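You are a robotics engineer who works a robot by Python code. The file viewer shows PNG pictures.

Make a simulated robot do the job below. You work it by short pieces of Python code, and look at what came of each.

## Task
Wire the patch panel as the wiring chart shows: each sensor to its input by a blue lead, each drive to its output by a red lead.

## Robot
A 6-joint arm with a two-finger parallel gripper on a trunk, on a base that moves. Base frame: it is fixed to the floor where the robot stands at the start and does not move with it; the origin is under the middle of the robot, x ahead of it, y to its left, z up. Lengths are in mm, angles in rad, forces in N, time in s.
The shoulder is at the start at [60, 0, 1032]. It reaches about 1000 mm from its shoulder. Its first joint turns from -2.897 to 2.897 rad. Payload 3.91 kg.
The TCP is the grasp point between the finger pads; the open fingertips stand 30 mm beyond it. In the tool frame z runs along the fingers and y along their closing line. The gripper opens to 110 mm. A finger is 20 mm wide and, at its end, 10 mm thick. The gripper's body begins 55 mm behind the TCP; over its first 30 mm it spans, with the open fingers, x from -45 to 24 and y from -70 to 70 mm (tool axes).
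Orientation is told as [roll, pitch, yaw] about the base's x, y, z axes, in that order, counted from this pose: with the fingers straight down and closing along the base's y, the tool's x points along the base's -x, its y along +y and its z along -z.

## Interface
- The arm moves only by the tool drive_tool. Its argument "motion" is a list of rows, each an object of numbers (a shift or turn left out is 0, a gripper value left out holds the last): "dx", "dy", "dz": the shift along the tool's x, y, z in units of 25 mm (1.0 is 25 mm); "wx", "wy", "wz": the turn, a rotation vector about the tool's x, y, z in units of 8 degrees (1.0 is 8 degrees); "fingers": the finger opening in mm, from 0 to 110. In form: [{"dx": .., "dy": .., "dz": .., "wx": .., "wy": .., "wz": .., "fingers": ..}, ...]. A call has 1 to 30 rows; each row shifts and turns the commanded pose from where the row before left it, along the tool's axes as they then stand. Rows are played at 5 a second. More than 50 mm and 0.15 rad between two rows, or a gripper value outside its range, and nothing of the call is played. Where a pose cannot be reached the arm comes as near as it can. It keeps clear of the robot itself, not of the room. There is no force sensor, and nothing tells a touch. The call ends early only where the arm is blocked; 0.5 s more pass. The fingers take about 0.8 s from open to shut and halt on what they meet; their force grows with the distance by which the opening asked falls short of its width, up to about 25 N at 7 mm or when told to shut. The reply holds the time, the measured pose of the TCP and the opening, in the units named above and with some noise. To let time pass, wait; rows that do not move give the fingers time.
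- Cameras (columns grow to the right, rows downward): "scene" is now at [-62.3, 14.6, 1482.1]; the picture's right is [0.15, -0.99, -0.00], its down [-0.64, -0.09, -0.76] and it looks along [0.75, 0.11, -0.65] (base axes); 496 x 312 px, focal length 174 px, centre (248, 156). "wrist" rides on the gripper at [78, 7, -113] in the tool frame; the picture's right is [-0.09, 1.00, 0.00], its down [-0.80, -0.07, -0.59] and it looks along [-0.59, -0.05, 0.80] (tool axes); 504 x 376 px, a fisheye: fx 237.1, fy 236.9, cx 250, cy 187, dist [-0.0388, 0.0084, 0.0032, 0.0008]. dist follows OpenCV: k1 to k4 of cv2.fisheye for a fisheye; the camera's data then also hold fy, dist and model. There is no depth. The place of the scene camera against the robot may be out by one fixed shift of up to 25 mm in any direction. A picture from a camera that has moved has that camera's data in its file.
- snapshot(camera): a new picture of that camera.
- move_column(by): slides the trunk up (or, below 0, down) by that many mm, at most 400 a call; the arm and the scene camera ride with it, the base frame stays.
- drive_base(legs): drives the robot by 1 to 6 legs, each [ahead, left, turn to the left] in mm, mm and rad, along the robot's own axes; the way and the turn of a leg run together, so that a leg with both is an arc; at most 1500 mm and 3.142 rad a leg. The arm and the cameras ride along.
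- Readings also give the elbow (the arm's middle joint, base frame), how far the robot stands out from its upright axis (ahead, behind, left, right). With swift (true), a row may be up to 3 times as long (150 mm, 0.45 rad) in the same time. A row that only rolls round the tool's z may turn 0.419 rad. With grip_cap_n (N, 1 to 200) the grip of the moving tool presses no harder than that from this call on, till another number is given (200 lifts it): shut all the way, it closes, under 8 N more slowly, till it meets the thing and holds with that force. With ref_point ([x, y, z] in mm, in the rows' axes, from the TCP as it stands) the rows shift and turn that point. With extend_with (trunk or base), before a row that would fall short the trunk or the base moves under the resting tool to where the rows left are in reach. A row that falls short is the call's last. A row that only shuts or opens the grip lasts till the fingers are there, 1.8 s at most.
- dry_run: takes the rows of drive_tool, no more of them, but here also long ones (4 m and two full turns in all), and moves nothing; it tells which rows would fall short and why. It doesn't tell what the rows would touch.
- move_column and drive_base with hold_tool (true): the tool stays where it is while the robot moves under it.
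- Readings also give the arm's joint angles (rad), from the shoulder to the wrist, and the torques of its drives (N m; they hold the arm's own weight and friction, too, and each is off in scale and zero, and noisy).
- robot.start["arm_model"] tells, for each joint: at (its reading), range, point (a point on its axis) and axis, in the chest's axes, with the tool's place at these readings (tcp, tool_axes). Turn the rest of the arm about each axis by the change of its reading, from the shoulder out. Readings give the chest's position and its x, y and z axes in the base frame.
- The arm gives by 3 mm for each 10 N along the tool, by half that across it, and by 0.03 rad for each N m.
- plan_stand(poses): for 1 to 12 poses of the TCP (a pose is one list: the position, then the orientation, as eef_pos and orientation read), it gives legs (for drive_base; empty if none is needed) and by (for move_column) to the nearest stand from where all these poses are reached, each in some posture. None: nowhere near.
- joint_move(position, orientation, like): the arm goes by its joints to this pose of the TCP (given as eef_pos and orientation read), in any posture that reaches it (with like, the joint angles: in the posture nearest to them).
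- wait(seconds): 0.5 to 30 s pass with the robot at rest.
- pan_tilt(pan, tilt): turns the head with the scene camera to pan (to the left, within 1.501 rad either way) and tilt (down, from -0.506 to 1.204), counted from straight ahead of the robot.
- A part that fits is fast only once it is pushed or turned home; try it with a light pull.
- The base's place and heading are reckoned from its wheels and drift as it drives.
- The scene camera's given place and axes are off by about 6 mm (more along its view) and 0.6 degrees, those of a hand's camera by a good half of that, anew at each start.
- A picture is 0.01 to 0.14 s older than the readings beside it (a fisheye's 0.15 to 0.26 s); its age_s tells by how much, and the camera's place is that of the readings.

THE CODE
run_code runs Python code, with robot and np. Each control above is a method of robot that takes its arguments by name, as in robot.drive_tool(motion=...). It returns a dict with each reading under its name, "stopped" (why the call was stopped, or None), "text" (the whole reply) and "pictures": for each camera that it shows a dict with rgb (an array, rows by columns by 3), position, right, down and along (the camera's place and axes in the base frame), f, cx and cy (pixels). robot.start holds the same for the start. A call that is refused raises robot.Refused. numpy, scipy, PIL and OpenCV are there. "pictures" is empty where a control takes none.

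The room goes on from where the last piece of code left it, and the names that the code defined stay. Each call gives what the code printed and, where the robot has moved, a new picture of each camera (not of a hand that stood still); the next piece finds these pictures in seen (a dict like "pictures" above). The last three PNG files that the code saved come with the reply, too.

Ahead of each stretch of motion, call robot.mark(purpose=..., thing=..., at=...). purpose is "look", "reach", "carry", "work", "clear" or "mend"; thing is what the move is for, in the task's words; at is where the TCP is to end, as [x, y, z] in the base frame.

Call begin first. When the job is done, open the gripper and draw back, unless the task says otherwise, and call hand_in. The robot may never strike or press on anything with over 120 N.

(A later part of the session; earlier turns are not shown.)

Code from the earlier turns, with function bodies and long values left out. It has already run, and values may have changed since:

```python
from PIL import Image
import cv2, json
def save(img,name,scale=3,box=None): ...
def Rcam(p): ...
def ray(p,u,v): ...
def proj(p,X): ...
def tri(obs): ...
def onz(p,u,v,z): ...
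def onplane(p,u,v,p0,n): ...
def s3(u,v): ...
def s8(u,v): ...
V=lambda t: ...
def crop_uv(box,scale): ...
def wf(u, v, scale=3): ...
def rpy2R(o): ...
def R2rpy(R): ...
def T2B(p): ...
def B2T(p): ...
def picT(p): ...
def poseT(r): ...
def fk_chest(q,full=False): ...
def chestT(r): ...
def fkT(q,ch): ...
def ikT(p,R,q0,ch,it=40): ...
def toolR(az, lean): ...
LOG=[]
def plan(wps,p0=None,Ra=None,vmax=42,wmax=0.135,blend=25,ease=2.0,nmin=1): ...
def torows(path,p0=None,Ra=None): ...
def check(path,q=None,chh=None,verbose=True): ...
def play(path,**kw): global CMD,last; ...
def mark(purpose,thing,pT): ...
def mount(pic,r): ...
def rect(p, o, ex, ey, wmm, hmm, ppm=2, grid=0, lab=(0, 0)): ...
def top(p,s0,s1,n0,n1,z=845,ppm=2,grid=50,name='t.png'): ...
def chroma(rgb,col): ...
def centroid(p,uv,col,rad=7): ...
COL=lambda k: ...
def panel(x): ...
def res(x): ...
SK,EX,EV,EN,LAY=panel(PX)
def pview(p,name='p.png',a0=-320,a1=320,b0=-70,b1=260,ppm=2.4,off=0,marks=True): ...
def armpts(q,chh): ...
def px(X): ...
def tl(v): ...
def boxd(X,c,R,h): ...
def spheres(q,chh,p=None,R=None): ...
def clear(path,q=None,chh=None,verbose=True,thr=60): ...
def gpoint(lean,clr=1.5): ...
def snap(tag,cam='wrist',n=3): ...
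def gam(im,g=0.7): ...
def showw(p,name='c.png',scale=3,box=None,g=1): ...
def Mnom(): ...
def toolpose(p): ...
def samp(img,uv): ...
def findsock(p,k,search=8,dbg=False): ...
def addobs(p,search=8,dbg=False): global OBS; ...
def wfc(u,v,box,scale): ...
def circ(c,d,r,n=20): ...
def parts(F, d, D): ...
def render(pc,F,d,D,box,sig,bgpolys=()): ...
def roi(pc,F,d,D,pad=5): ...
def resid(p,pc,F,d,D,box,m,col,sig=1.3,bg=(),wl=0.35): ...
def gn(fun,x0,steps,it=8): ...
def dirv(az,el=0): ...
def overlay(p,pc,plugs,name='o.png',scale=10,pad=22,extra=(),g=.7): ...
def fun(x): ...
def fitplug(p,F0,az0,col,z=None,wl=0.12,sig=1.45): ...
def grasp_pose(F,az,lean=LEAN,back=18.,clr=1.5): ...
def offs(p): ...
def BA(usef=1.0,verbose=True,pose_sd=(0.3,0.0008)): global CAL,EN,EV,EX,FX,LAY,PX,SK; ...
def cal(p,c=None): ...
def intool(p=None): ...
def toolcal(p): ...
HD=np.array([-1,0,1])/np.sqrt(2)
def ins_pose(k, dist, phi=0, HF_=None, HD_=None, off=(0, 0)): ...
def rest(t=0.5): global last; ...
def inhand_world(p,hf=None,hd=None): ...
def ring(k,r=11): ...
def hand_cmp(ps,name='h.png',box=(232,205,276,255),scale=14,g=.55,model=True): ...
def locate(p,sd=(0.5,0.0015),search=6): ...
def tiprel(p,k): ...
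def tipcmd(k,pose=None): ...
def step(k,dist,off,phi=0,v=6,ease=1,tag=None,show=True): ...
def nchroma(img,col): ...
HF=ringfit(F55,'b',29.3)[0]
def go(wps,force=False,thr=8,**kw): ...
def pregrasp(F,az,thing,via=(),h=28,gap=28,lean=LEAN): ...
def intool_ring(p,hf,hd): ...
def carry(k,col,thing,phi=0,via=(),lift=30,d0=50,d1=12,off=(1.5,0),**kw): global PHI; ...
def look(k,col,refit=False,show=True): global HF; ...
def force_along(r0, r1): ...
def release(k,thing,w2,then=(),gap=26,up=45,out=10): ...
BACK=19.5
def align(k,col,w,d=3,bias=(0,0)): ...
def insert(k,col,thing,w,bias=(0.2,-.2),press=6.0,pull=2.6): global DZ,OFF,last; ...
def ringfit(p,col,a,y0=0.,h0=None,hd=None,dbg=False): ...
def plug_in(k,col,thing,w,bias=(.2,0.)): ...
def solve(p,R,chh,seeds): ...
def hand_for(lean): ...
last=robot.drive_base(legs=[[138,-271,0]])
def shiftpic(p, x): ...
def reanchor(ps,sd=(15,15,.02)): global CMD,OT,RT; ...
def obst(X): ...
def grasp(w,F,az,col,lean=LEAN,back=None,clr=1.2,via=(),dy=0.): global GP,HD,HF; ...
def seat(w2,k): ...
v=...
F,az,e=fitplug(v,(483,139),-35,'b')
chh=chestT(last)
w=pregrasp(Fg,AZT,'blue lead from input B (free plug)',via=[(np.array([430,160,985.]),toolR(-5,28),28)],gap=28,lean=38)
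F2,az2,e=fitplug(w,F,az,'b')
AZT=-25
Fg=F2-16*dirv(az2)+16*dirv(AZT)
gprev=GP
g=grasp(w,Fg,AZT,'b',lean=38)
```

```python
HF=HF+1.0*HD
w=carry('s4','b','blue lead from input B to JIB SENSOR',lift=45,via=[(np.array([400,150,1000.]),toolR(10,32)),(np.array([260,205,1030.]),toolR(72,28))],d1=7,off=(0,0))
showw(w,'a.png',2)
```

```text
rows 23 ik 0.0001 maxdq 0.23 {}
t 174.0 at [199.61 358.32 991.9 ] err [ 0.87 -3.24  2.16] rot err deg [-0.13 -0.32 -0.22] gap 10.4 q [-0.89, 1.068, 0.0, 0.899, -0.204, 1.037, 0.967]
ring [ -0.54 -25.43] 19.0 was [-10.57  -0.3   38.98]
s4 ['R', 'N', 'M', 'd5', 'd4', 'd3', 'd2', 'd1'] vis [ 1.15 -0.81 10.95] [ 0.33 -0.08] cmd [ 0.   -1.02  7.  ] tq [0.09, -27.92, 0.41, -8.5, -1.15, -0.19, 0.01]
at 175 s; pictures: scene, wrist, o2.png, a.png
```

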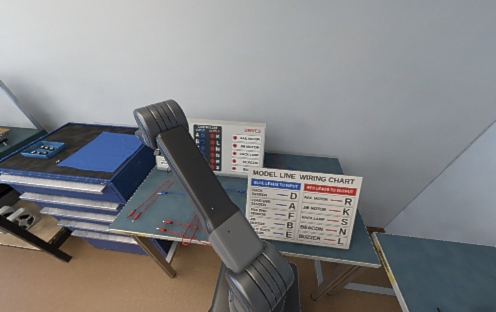

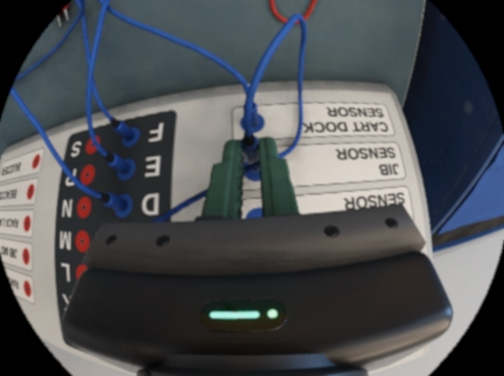

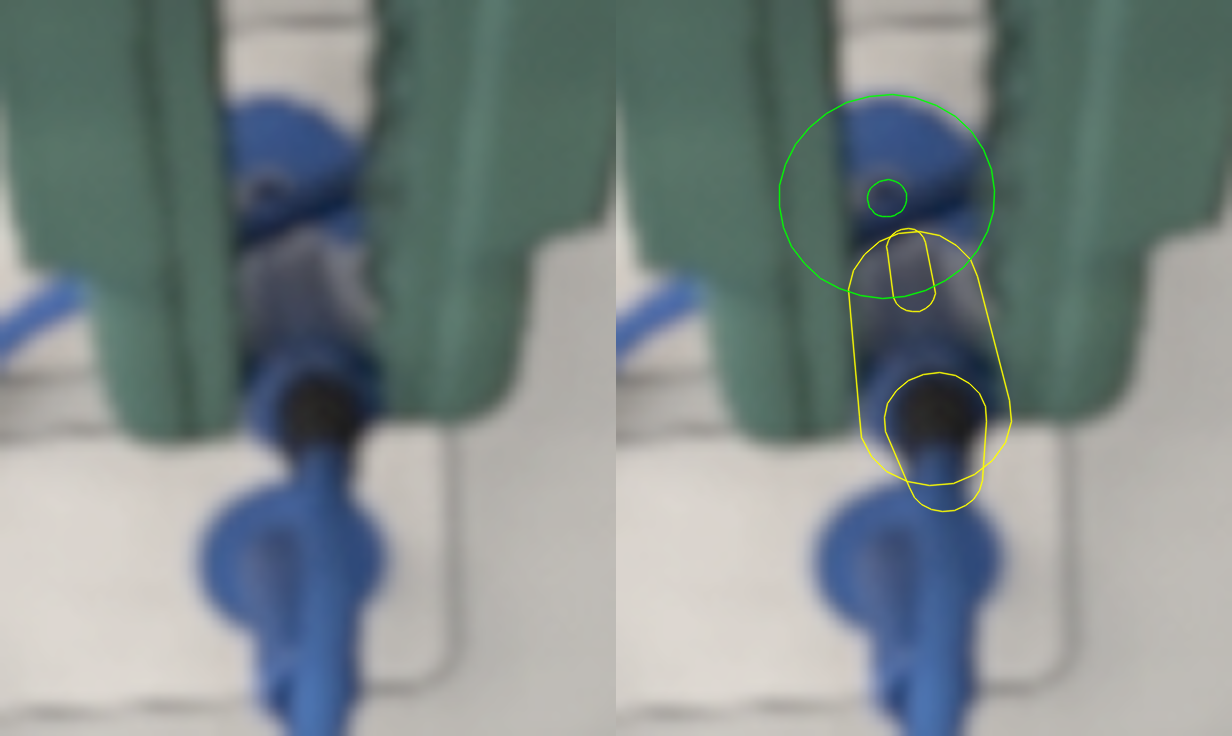

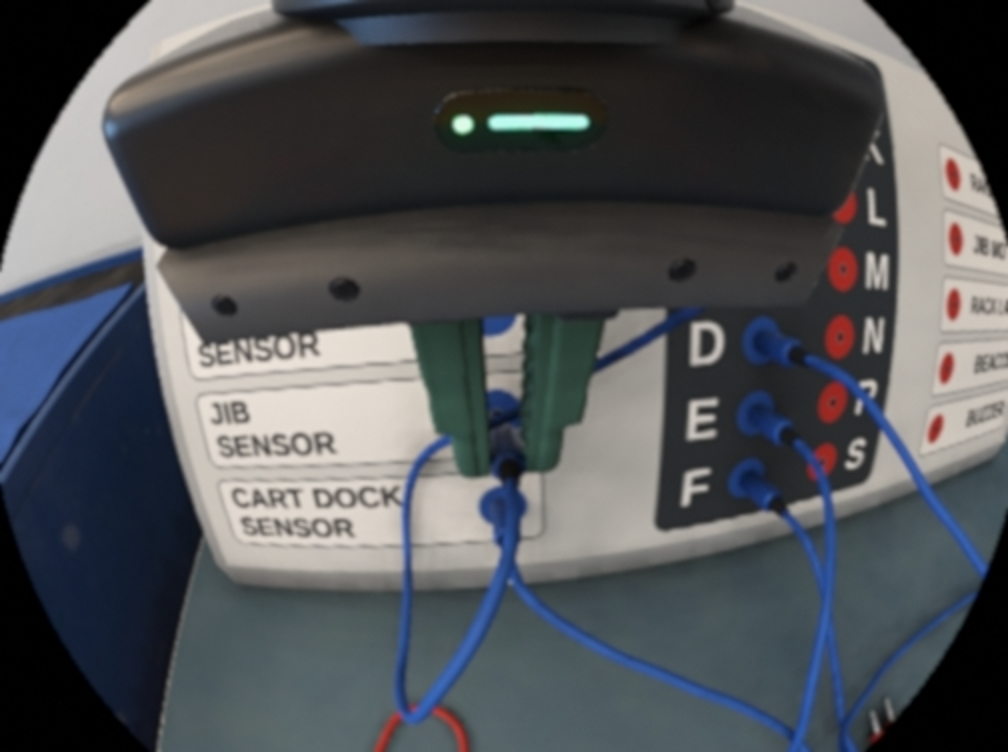

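```python
sc=snap('sc','scene',8)
im=gam(np.clip(sc['frgb'],0,255),.8)[130:230,135:235]
Image.fromarray(cv2.resize(im,None,fx=10,fy=10,interpolation=cv2.INTER_CUBIC)).save('a.png')
showw(w,'b.png',7,box=(185,140,365,290),g=.7)
print(SK['B'],SK['s4'],EN,EV)
```

```text
[ 321.42  438.54 1031.37] [198.87 398.36 945.95] [ 0.   -0.91  0.42] [-0.    0.42  0.91]
at 175 s; pictures: a.png, b.png
```

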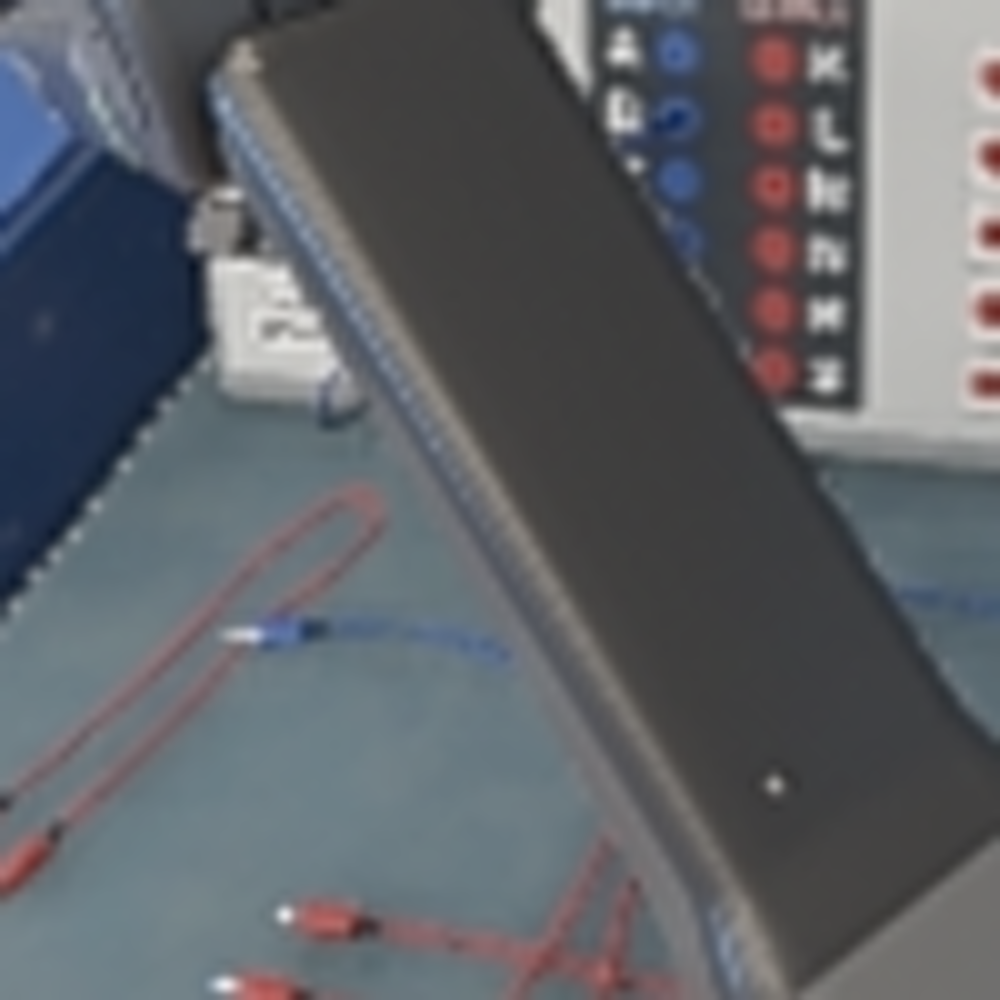

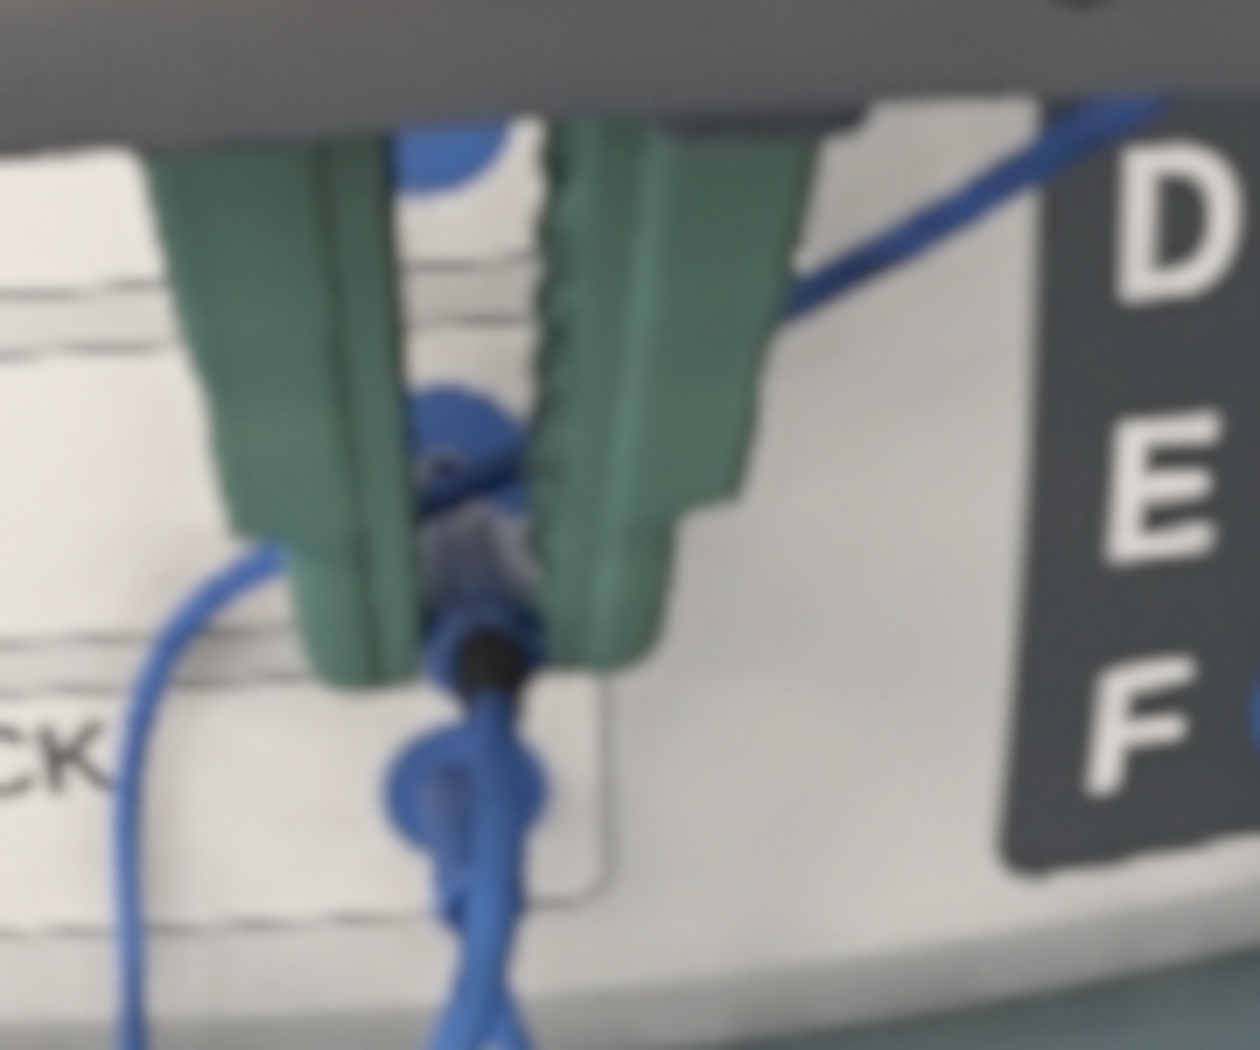

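```python
mark('mend','blue lead: free its strand from the pin',ins_pose('s4',60,0)[0])
go([ins_pose('s4',60,0,off=(0,-4))+(None,22)]);rest()
w=look('s4','b',show=False)
showw(w,'a.png',2.5)
```

```text
rows 5 ik 0.0001 maxdq 0.05 {}
t 175.9 at [ 200.98  310.52 1008.5 ] err [ 2.05 -1.72 -0.87] rot err deg [-0.13 -0.32  0.18] gap 10.4 q [-0.948, 0.972, 0.0, 1.047, -0.218, 0.997, 1.03]
s4 ['S', 'R', 'N', 'd5', 'd4', 'd3', 'd2', 'd1'] vis [ 2.38 -5.15 61.89] [-0.02 -0.09] cmd [-0. -4. 60.] tq [0.15, -26.14, 0.39, -8.23, -1.08, -0.16, -0.01]
at 176 s; pictures: scene, wrist, a.png
```

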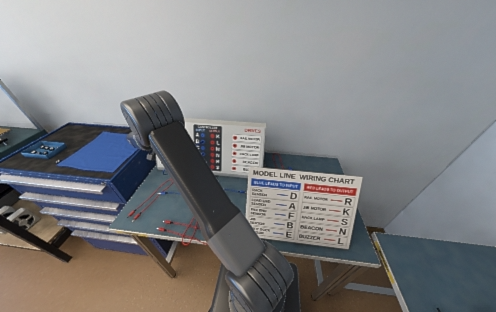

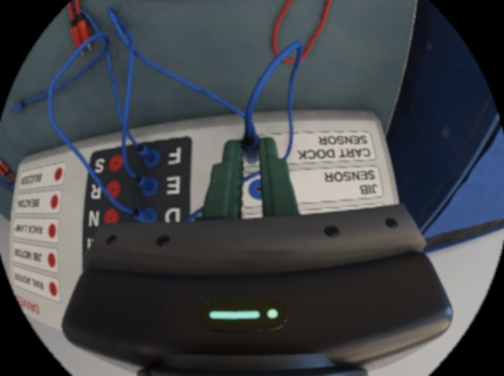

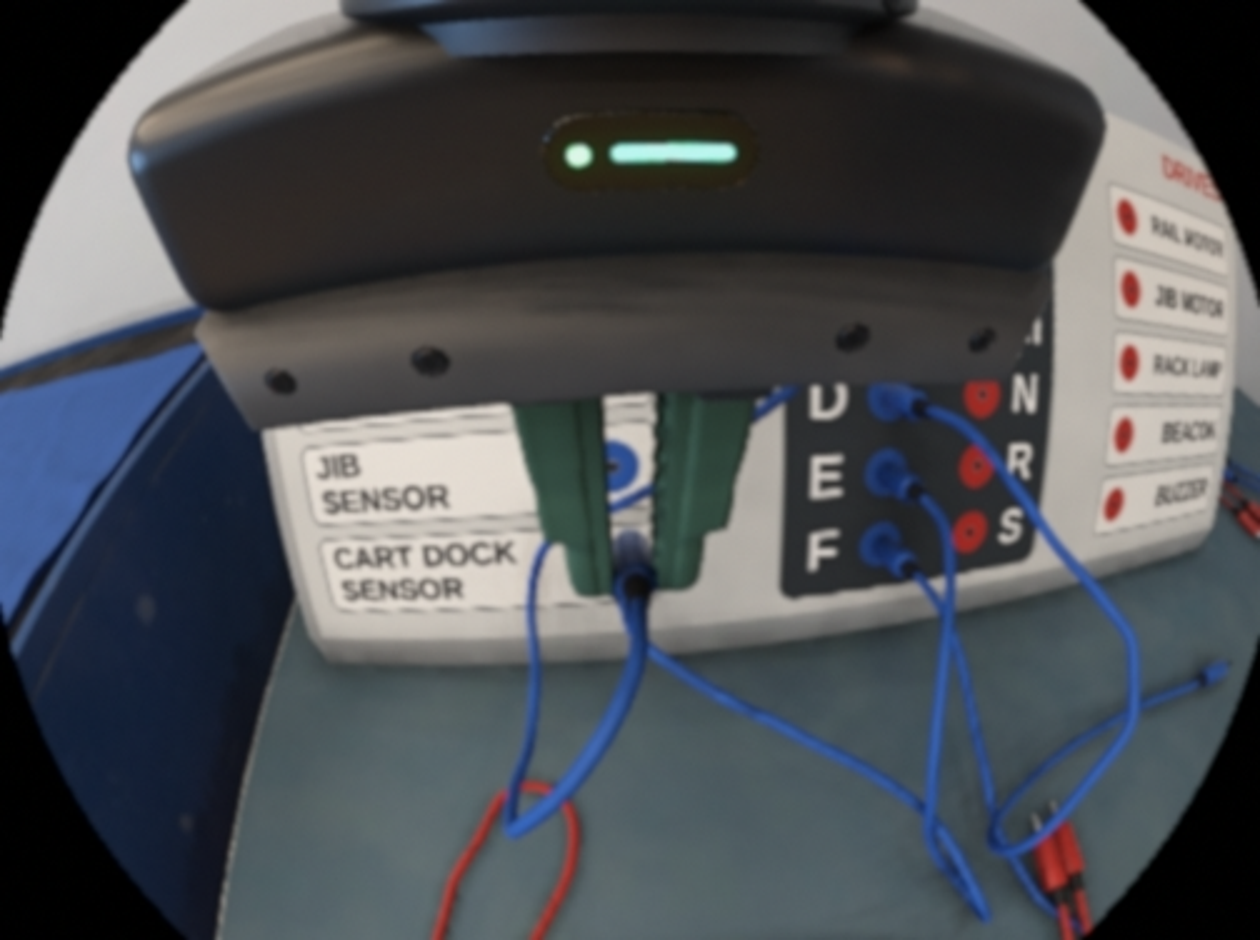

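```python
wa=[p for p in LOG if p['tag']=='s4'][-2];wb=w
showw(wb,'b.png',7,box=(185,140,365,290),g=.7)
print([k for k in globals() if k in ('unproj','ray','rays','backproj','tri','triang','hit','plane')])
def uray(p,u,v):
    # upright pixel -> ray in T
    pc=cal(p);uv=np.array([503-u,375-v],float)
    d=cv2.fisheye.undistortPoints(uv.reshape(1,1,2),np.array([[pc['f'],0,pc['cx']],[0,pc['fy'],pc['cy']],[0,0,1.]]),np.array(pc['dist'],float)).ravel()
    r=pc['right']*d[0]+pc['down']*d[1]+pc['along'];return pc['position'],r/np.linalg.norm(r)
def pan(X,k): X=np.asarray(X)-SK[k];return np.array([X@EX,X@EV,X@EN])
for p,(u,v) in((wa,(185+470/7-.5,140+478/7-.5)),(wb,(632/2.5-.5,499/2.5-.5))):
    o,r=uray(p,u,v)
    for d in (0,10,20,30,40,50):
        t=(d-(o-SK['s4'])@EN)/(r@EN);print(d,pan(o+t*r,'s4'))
```

```text
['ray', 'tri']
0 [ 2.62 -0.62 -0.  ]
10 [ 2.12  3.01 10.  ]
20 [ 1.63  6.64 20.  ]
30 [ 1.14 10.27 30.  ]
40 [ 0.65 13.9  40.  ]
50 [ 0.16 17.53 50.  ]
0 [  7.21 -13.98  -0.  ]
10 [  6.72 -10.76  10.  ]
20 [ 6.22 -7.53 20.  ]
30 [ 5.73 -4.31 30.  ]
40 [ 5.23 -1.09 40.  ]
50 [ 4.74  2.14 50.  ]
at 176 s; pictures: b.png
```

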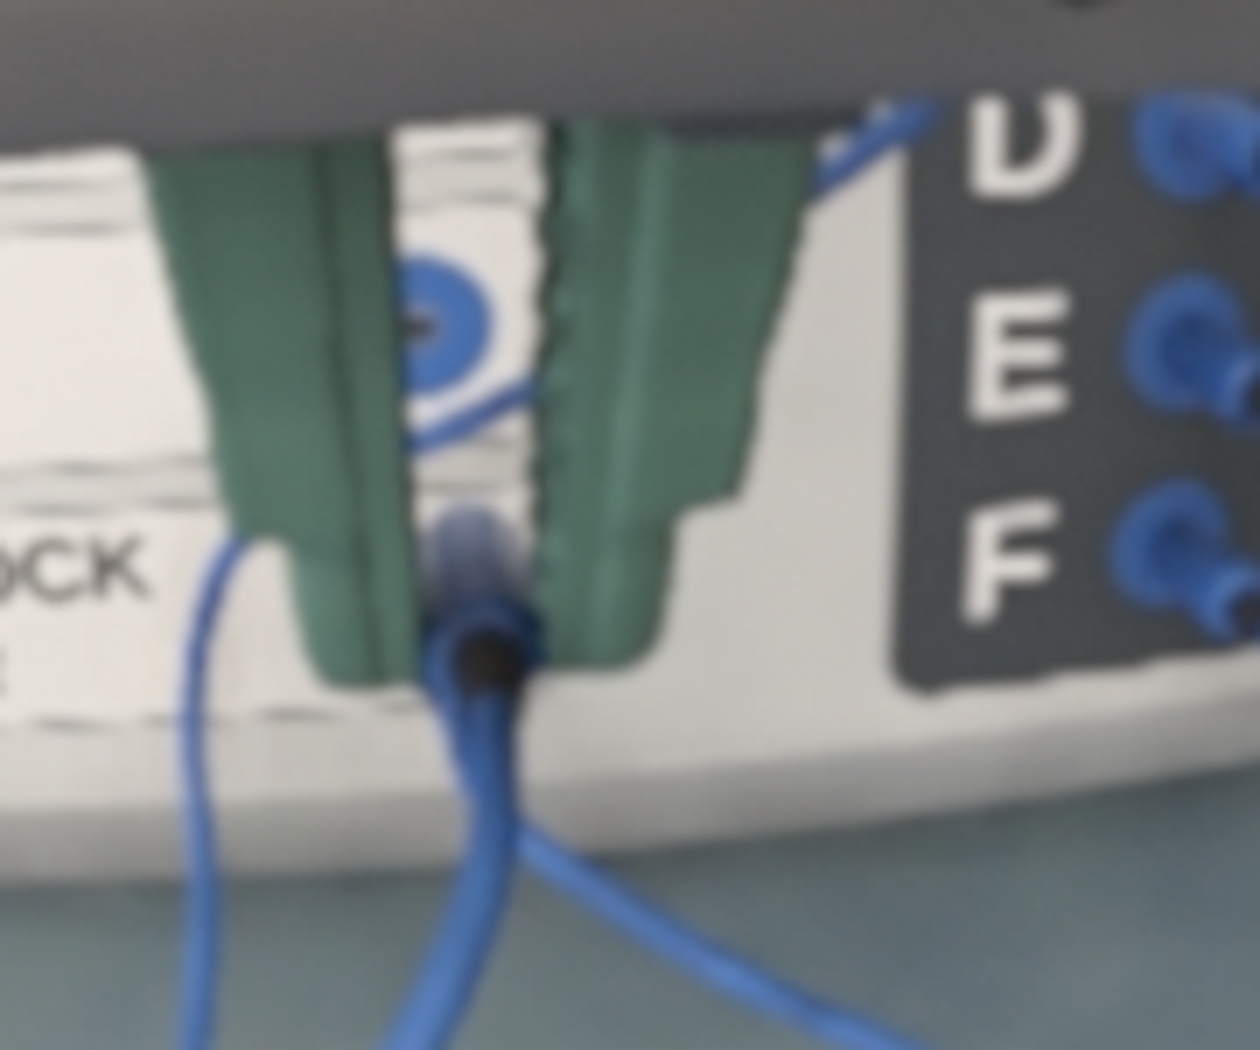

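```python
mark('carry','blue lead from input B to JIB SENSOR',ins_pose('s4',-12.5,0)[0])
go([ins_pose('s4',36,0,off=(-1,19))+(None,18),ins_pose('s4',6,0,off=(-1,17))+(None,15),ins_pose('s4',2.5,0,off=(-1,0))+(None,9)],ease=1.5);rest()
w=look('s4','b',refit=True)
showw(w,'b.png',7,box=(185,140,365,290),g=.7)
```

```text
rows 8 ik 0.0002 maxdq 0.05 {}
t 178.3 at [198.14 365.19 989.2 ] err [ 0.43 -0.88  0.43] rot err deg [-0.13 -0.32  0.18] gap 10.4 q [-0.887, 1.084, 0.0, 0.876, -0.202, 1.042, 0.951]
ring [ -0.58 -25.38] 17.2 was [-9.94 -0.3  39.79]
s4 ['R', 'N', 'M', 'd5', 'd4', 'd3', 'd2'] vis [-0.61 -1.48  4.24] [-0.06 -0.04] cmd [-1.    0.06  2.5 ] tq [0.67, -28.88, 0.35, -8.87, -1.14, -0.11, -0.02]
at 179 s; pictures: scene, wrist, o2.png, b.png
```

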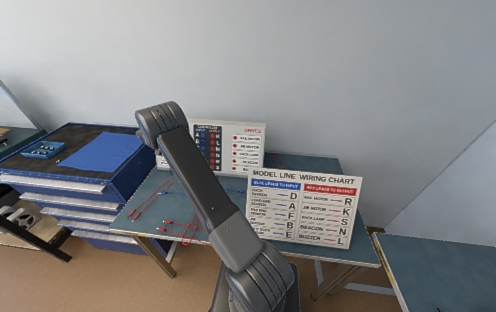

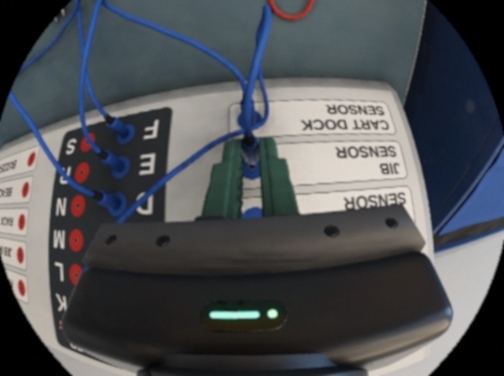

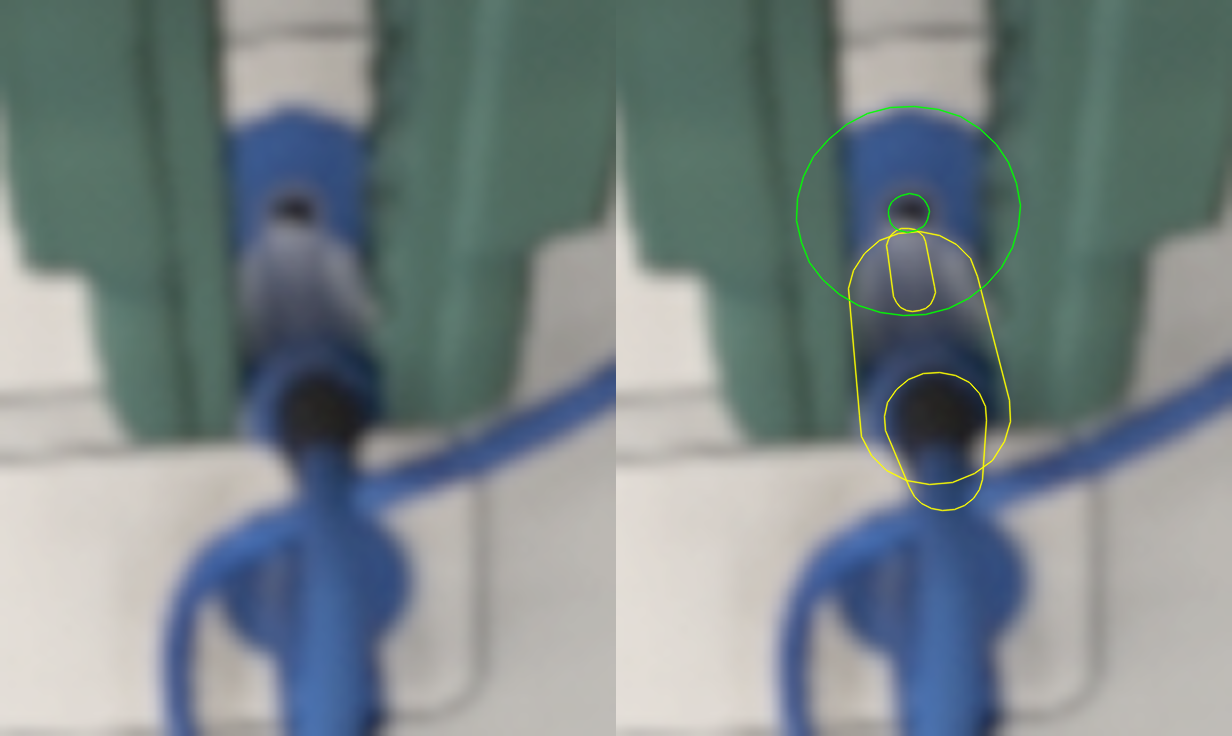

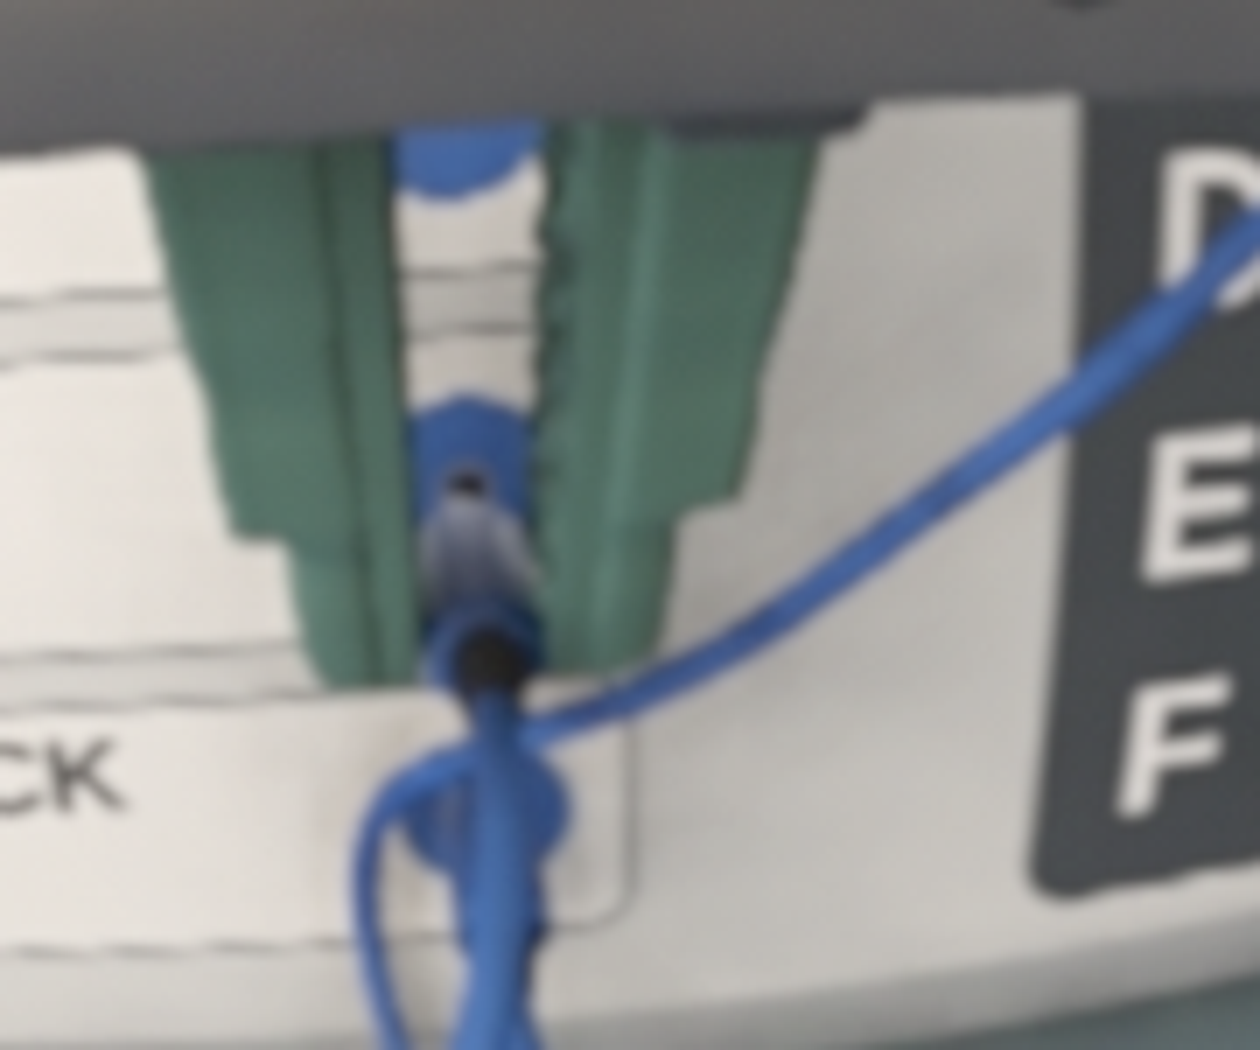

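```python
w2=plug_in('s4','b','blue lead in JIB SENSOR',w,bias=(.2,-.5))
```

```text
t 180.1 at [197.44 374.78 984.4 ] err [-1.04 -2.8  -0.1 ] rot err deg [-0.36 -0.32  0.18] gap 10.4 q [-0.873, 1.107, 0.0, 0.836, -0.195, 1.059, 0.932]
 half way: force 3.6 meas [-1.11 -0.52 -7.08]
t 181.1 at [198.44 379.71 982.3 ] err [ 0.   -8.3   2.65] rot err deg [-0.53 -0.49  0.26] gap 10.4 q [-0.864, 1.127, 0.0, 0.803, -0.187, 1.075, 0.916]
 pressed: force 13.6 meas [  0.    -0.48 -12.36]
t 181.9 at [198.69 379.27 982.1 ] err [ 0.22 -0.73 -1.27] rot err deg [-0.02 -0.2   0.32] gap 10.4 q [-0.867, 1.114, 0.0, 0.831, -0.197, 1.051, 0.927]
s4 ['R', 'N', 'M', 'd5', 'd4', 'd3'] vis [  0.24  -0.48 -12.81] [-0.25  0.08] cmd [ -0.19   1.03 -12.41] tq [-0.01, -29.94, -0.13, -6.89, -0.93, 0.93, 0.06]
 pulled: force -5.2 depth -12.8 seat -12.5
at 182 s; pictures: scene, wrist, o2.png
```

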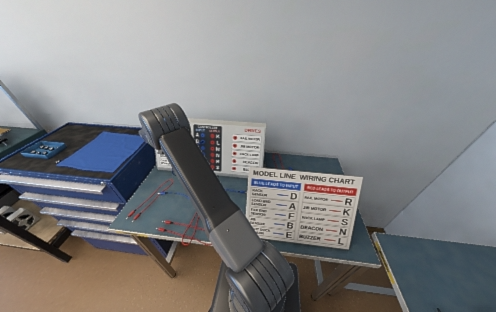

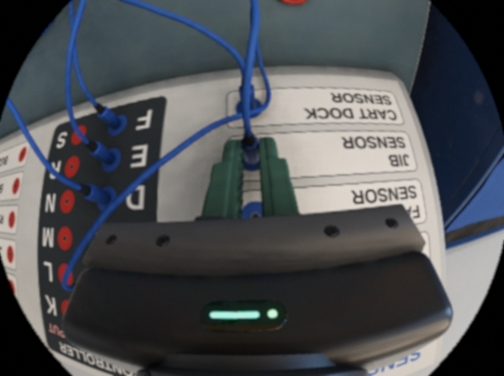

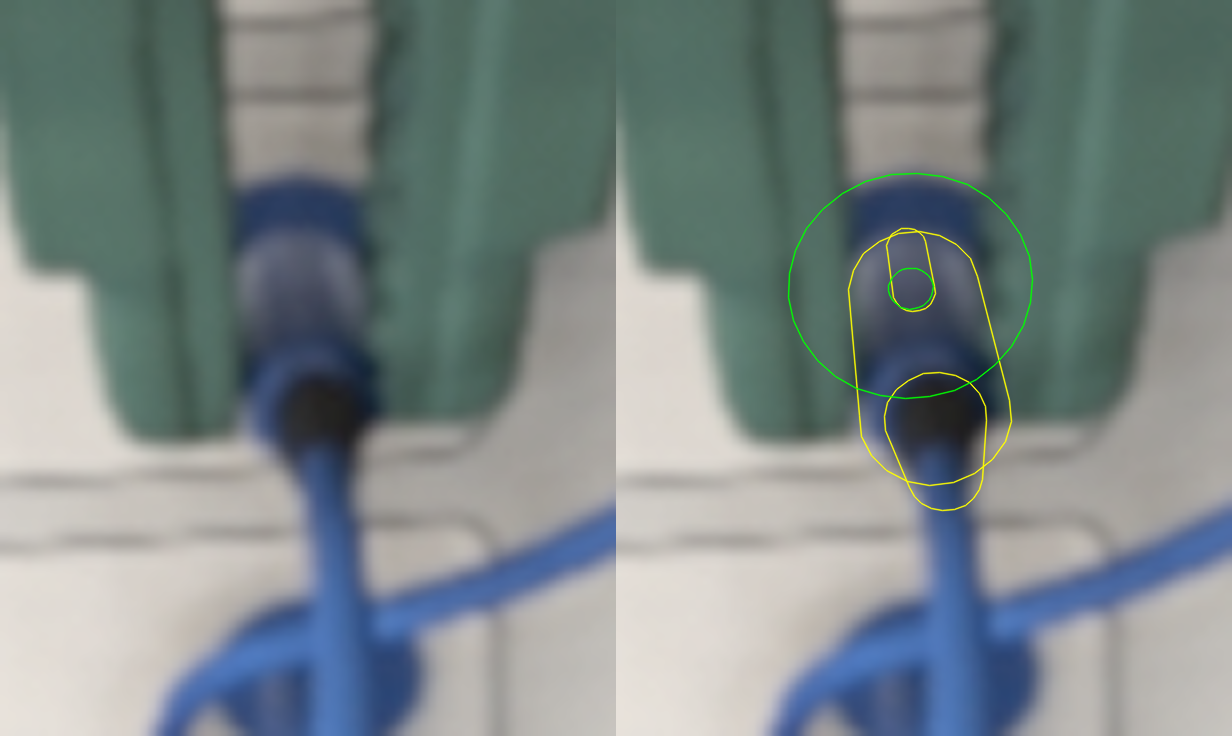

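```python
F=np.array([140,203,856.]);az=190
chh=chestT(last)
for lean in (45,38,33):
    gp,gR=grasp_pose(F,az,lean=lean,back=BACK,clr=1.2)
    q,e=ikT(gp,gR,[-0.9,.9,0,1.3,.5,1.0,-1.],chh,100);print(lean,q,e)
gp,gR=grasp_pose(F,az,lean=36,back=BACK,clr=1.2)
v=release('s4','blue lead in JIB SENSOR',w2,then=[(np.array([195,270,1045.]),toolR(115,20),26),(gp+[8,0,62],toolR(az-8,32),26)])
F,az,e=fitplug(v,F,az,'b');print(F,az,e)
overlay(v,cal(v),[(F,dirv(az))],'o.png',8,24)
showw(v,'a.png',2)
```

```text
45 [-0.78  1.09  0.    1.26  1.21  0.68 -1.93] 9.786309285621465e-07
38 [-0.84  1.07  0.    1.25  0.99  0.63 -1.7 ] 1.5926629818519857e-05
33 [-0.88  1.06  0.    1.24  0.82  0.61 -1.52] 5.176556653967813e-07
rows 17 ik 0.0002 {'panel': (29, 'body', 0)}
t 186.3 at [179.8  207.86 943.2 ] err [ 1.66 -0.46 -0.15] rot err deg [-0.24 -0.15 -0.06] gap 26.1 q [-0.904, 0.922, 0.0, 1.321, 0.703, 0.574, -1.255]
[145.72 202.76 856.  ] 193.03491300492107 12.163080255436205
at 187 s; pictures: scene, wrist, o.png, a.png
```

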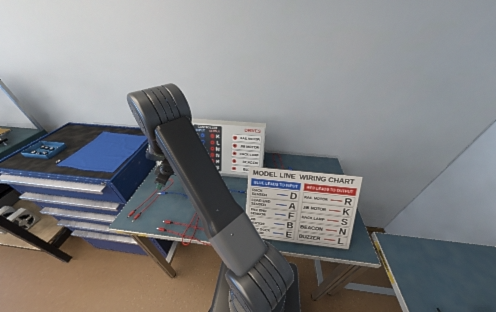

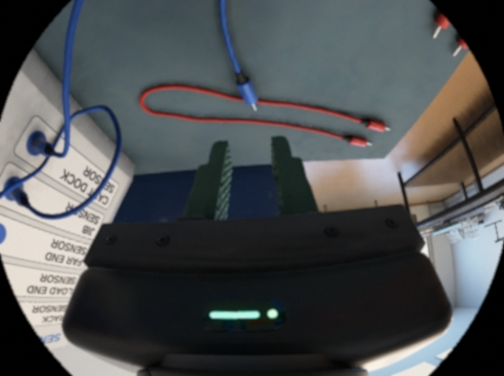

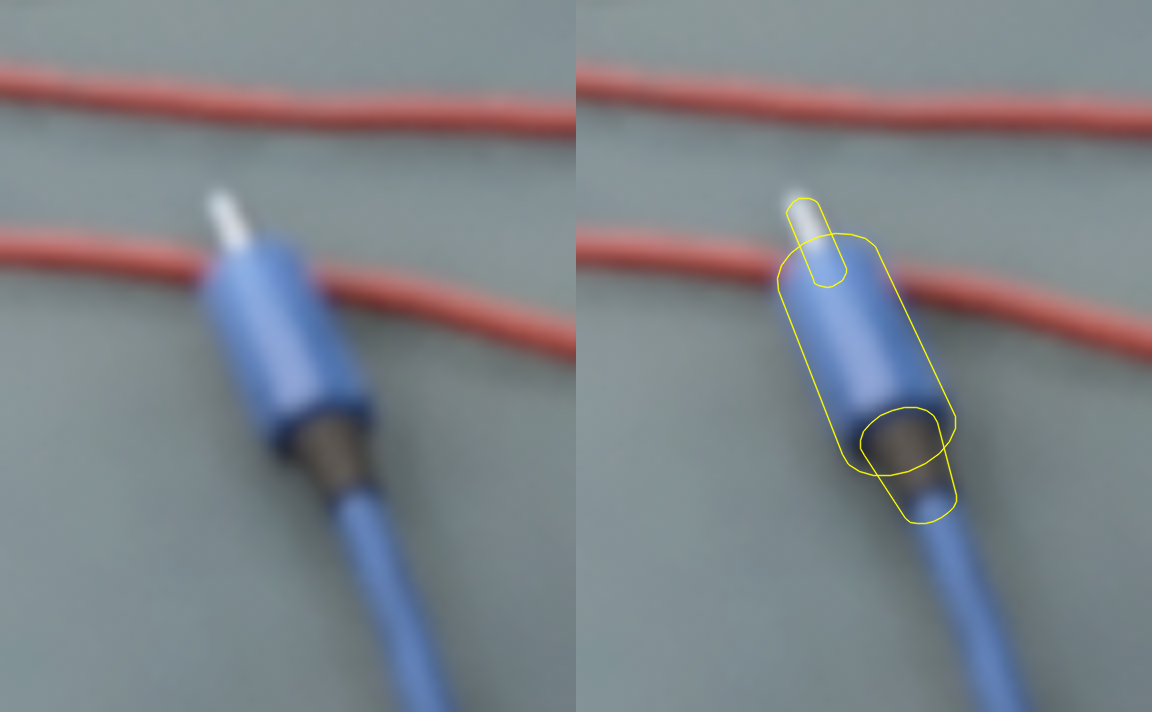

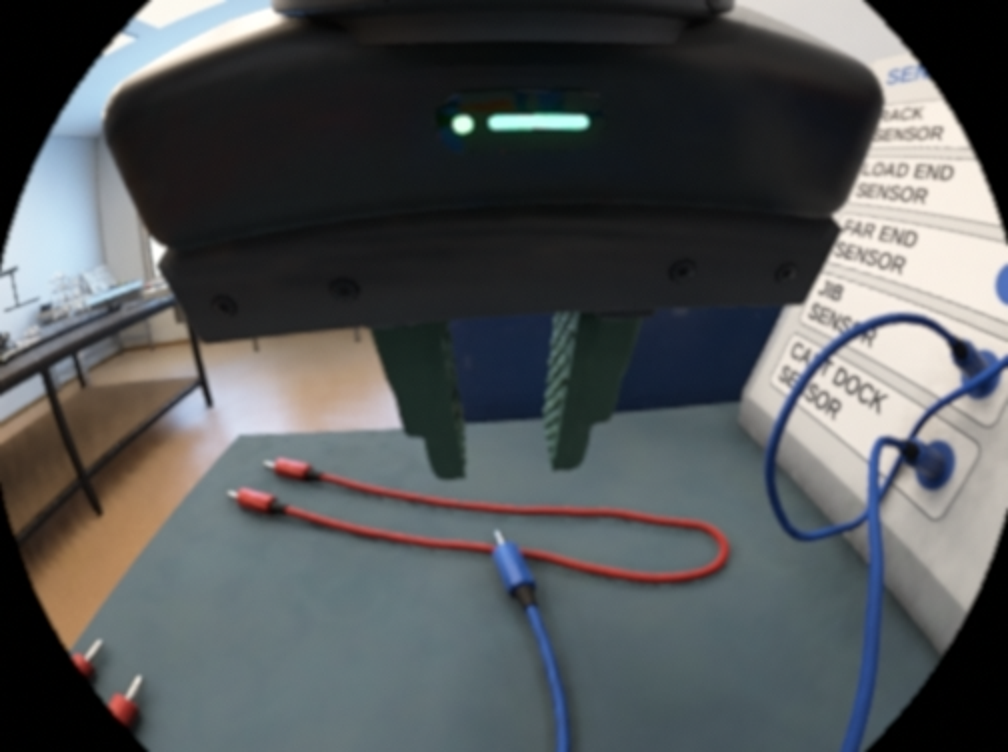

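```python
w=pregrasp(F,az,'blue lead from input F (free plug)',gap=23,lean=38,h=24)
F2,az2,e=fitplug(w,F,az,'b');print(F2,az2,e)
overlay(w,cal(w),[(F2,dirv(az2))],'o.png',6,30)
top(cal(w),110,200,160,250,z=852,ppm=9,grid=10);
```

```text
rows 4 ik 0.0 maxdq 0.16 {}
t 188.0 at [177.66 205.96 906.2 ] err [ 1.46 -3.86  1.2 ] rot err deg [-0.29  0.04  0.19] gap 23.1 q [-0.831, 1.026, 0.0, 1.257, 0.948, 0.691, -1.689]
[146.48 202.23 856.  ] 193.40286185524747 10.056367662761527
at 188 s; pictures: scene, wrist, o.png, t.png
```

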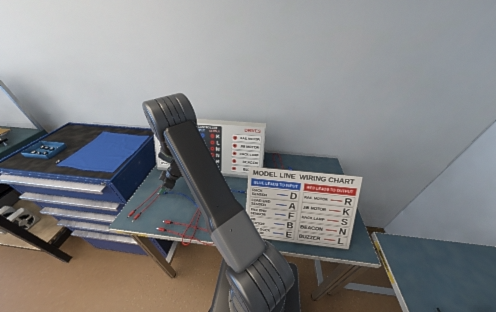

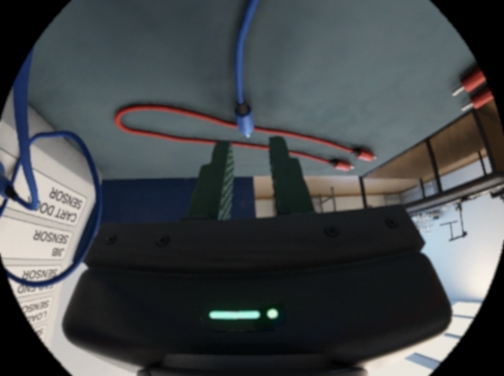

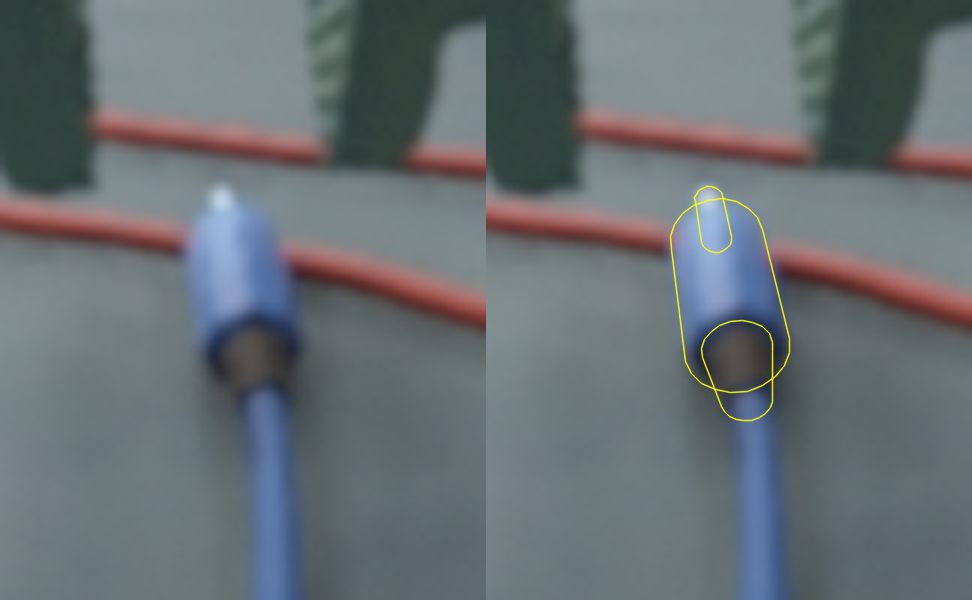

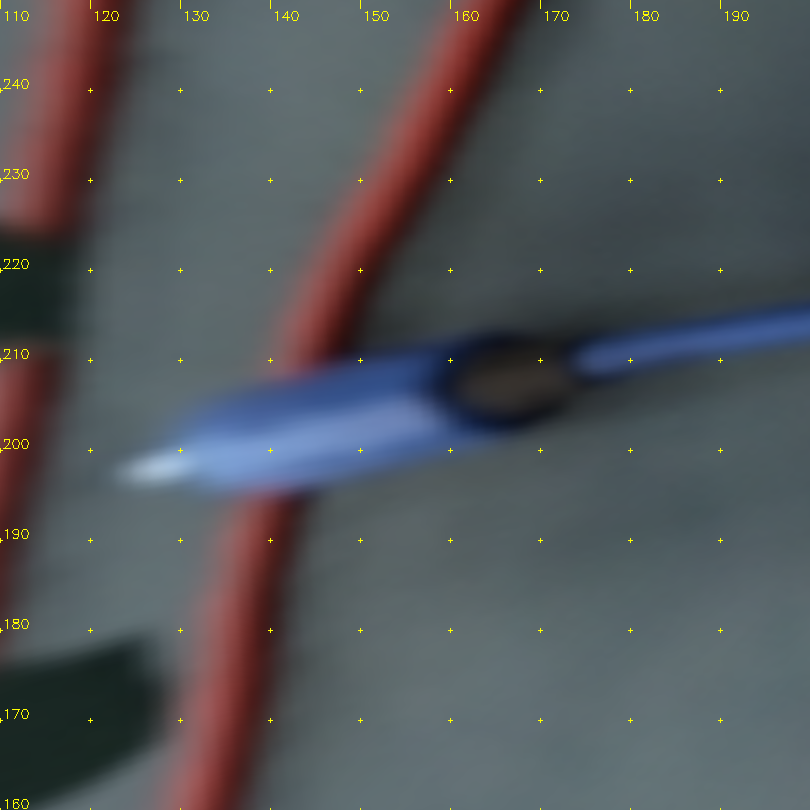

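```python
gprev=GP
w['cmd']=(w['cmd'][0]+np.array([0.3,-1.0,0]),w['cmd'][1])
g=grasp(w,F2,az2,'b',lean=38)
hand_cmp([gprev,g])
```

```text
t 190.1 at [175.16 209.37 881.2 ] err [ 0.71 -1.89 -0.42] rot err deg [ 0.05 -0.    0.32] gap 10.8 q [-0.829, 1.075, 0.0, 1.232, 0.969, 0.679, -1.73]
gap 10.8 tool-target [-2.25  0.38  0.1 ] a 29.9 from table [-7.55  0.78 37.75] ring [ -0.14 -23.96] 6.2 HF [-8.8  -0.3  37.28]
at 191 s; pictures: scene, wrist, h.png
```

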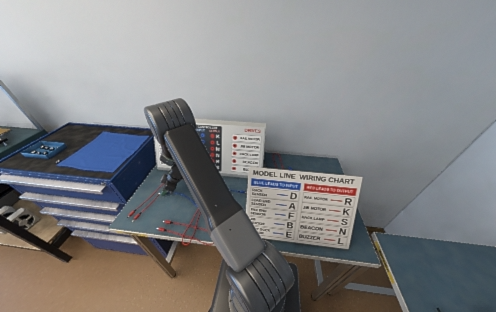

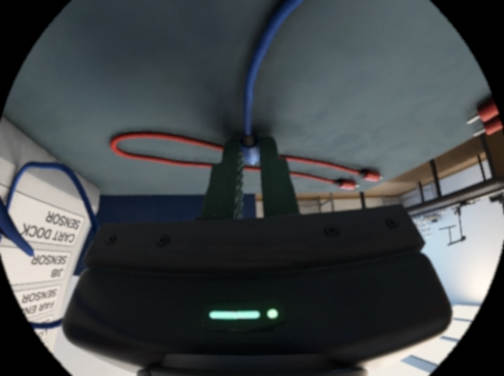

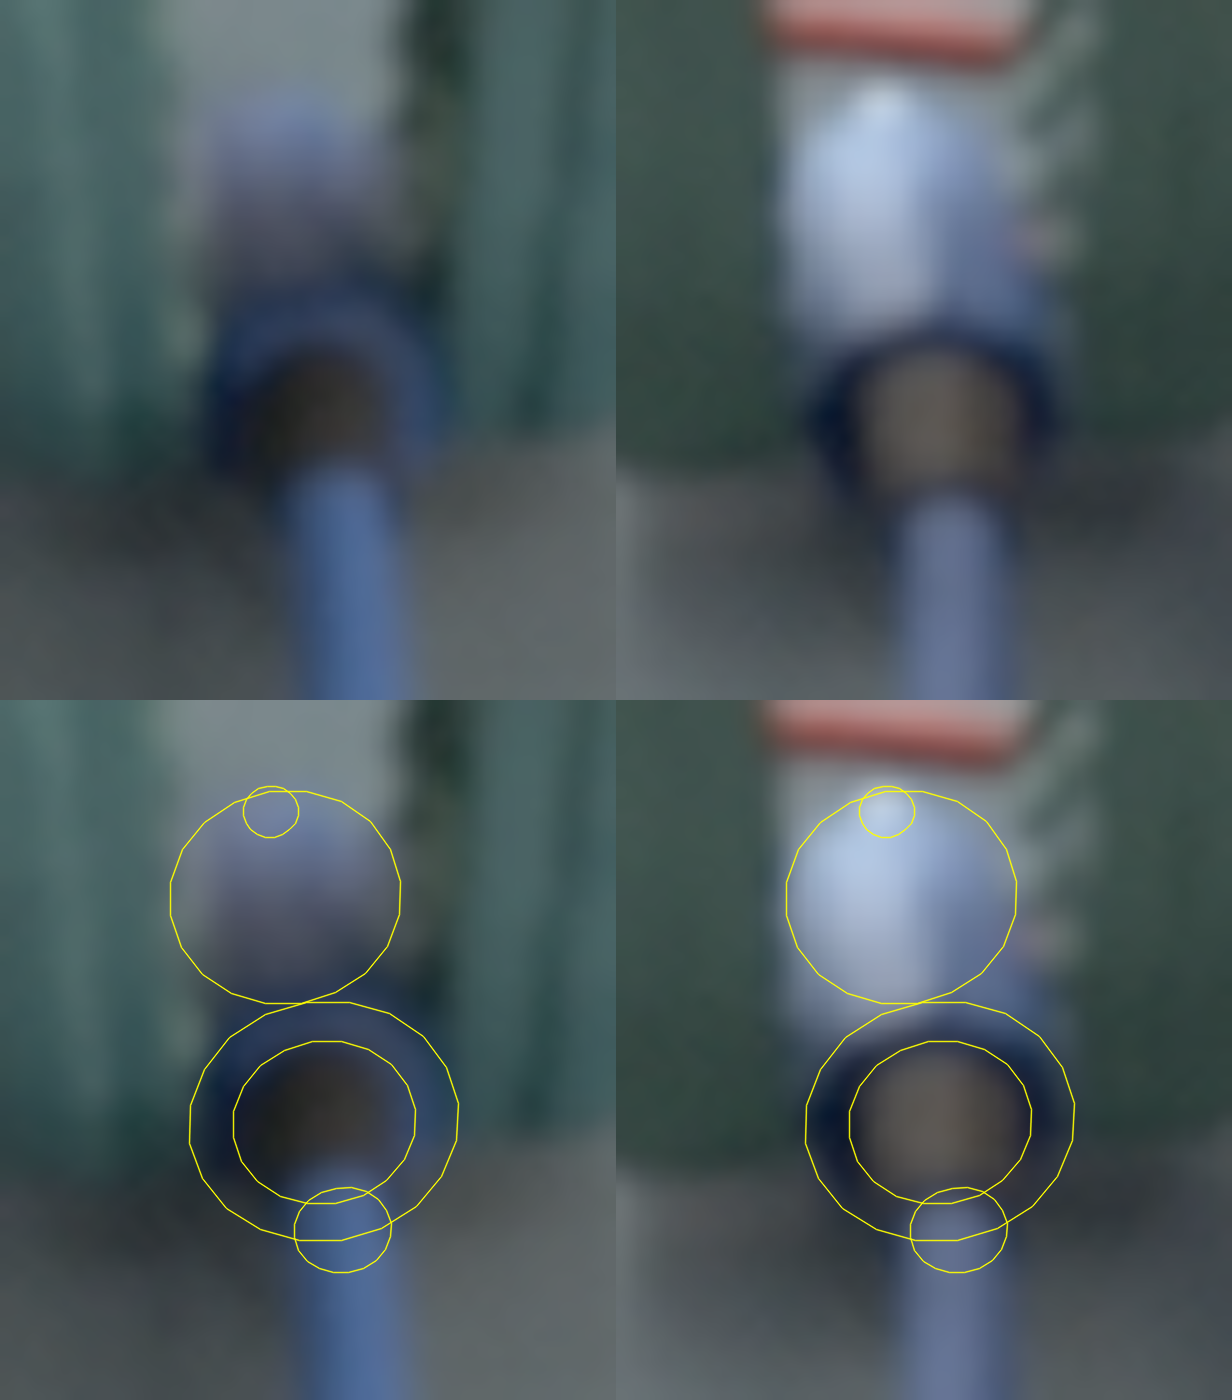

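```python
HF=HF+1.2*HD
w=carry('s3','b','blue lead from input F to FAR END SENSOR',lift=50,via=[(np.array([195,225,1025.]),toolR(145,30)),(np.array([199,280,1062.]),toolR(100,20))],d1=3.5,off=(-1,0.5))
showw(w,'a.png',2)
```

```text
rows 21 ik 0.0002 maxdq 0.35 {}
t 195.2 at [ 196.59  380.96 1025.7 ] err [-1.08 -3.17 -1.4 ] rot err deg [ 0.15 -0.15  0.28] gap 10.8 q [-0.869, 1.072, 0.0, 0.784, -0.19, 1.136, 0.909]
ring [ -0.46 -26.22] 17.2 was [-9.75 -0.3  38.02]
s3 ['C', 'S', 'N', 'M', 'L', 'K', 'd5', 'd4', 'd3', 'd2', 'd1'] vis [-2.23 -4.19  5.53] [-0.15  0.01] cmd [-1.   -1.56  3.5 ] tq [0.75, -29.42, 0.22, -9.59, -1.12, -0.23, -0.05]
at 196 s; pictures: scene, wrist, o2.png, a.png
```

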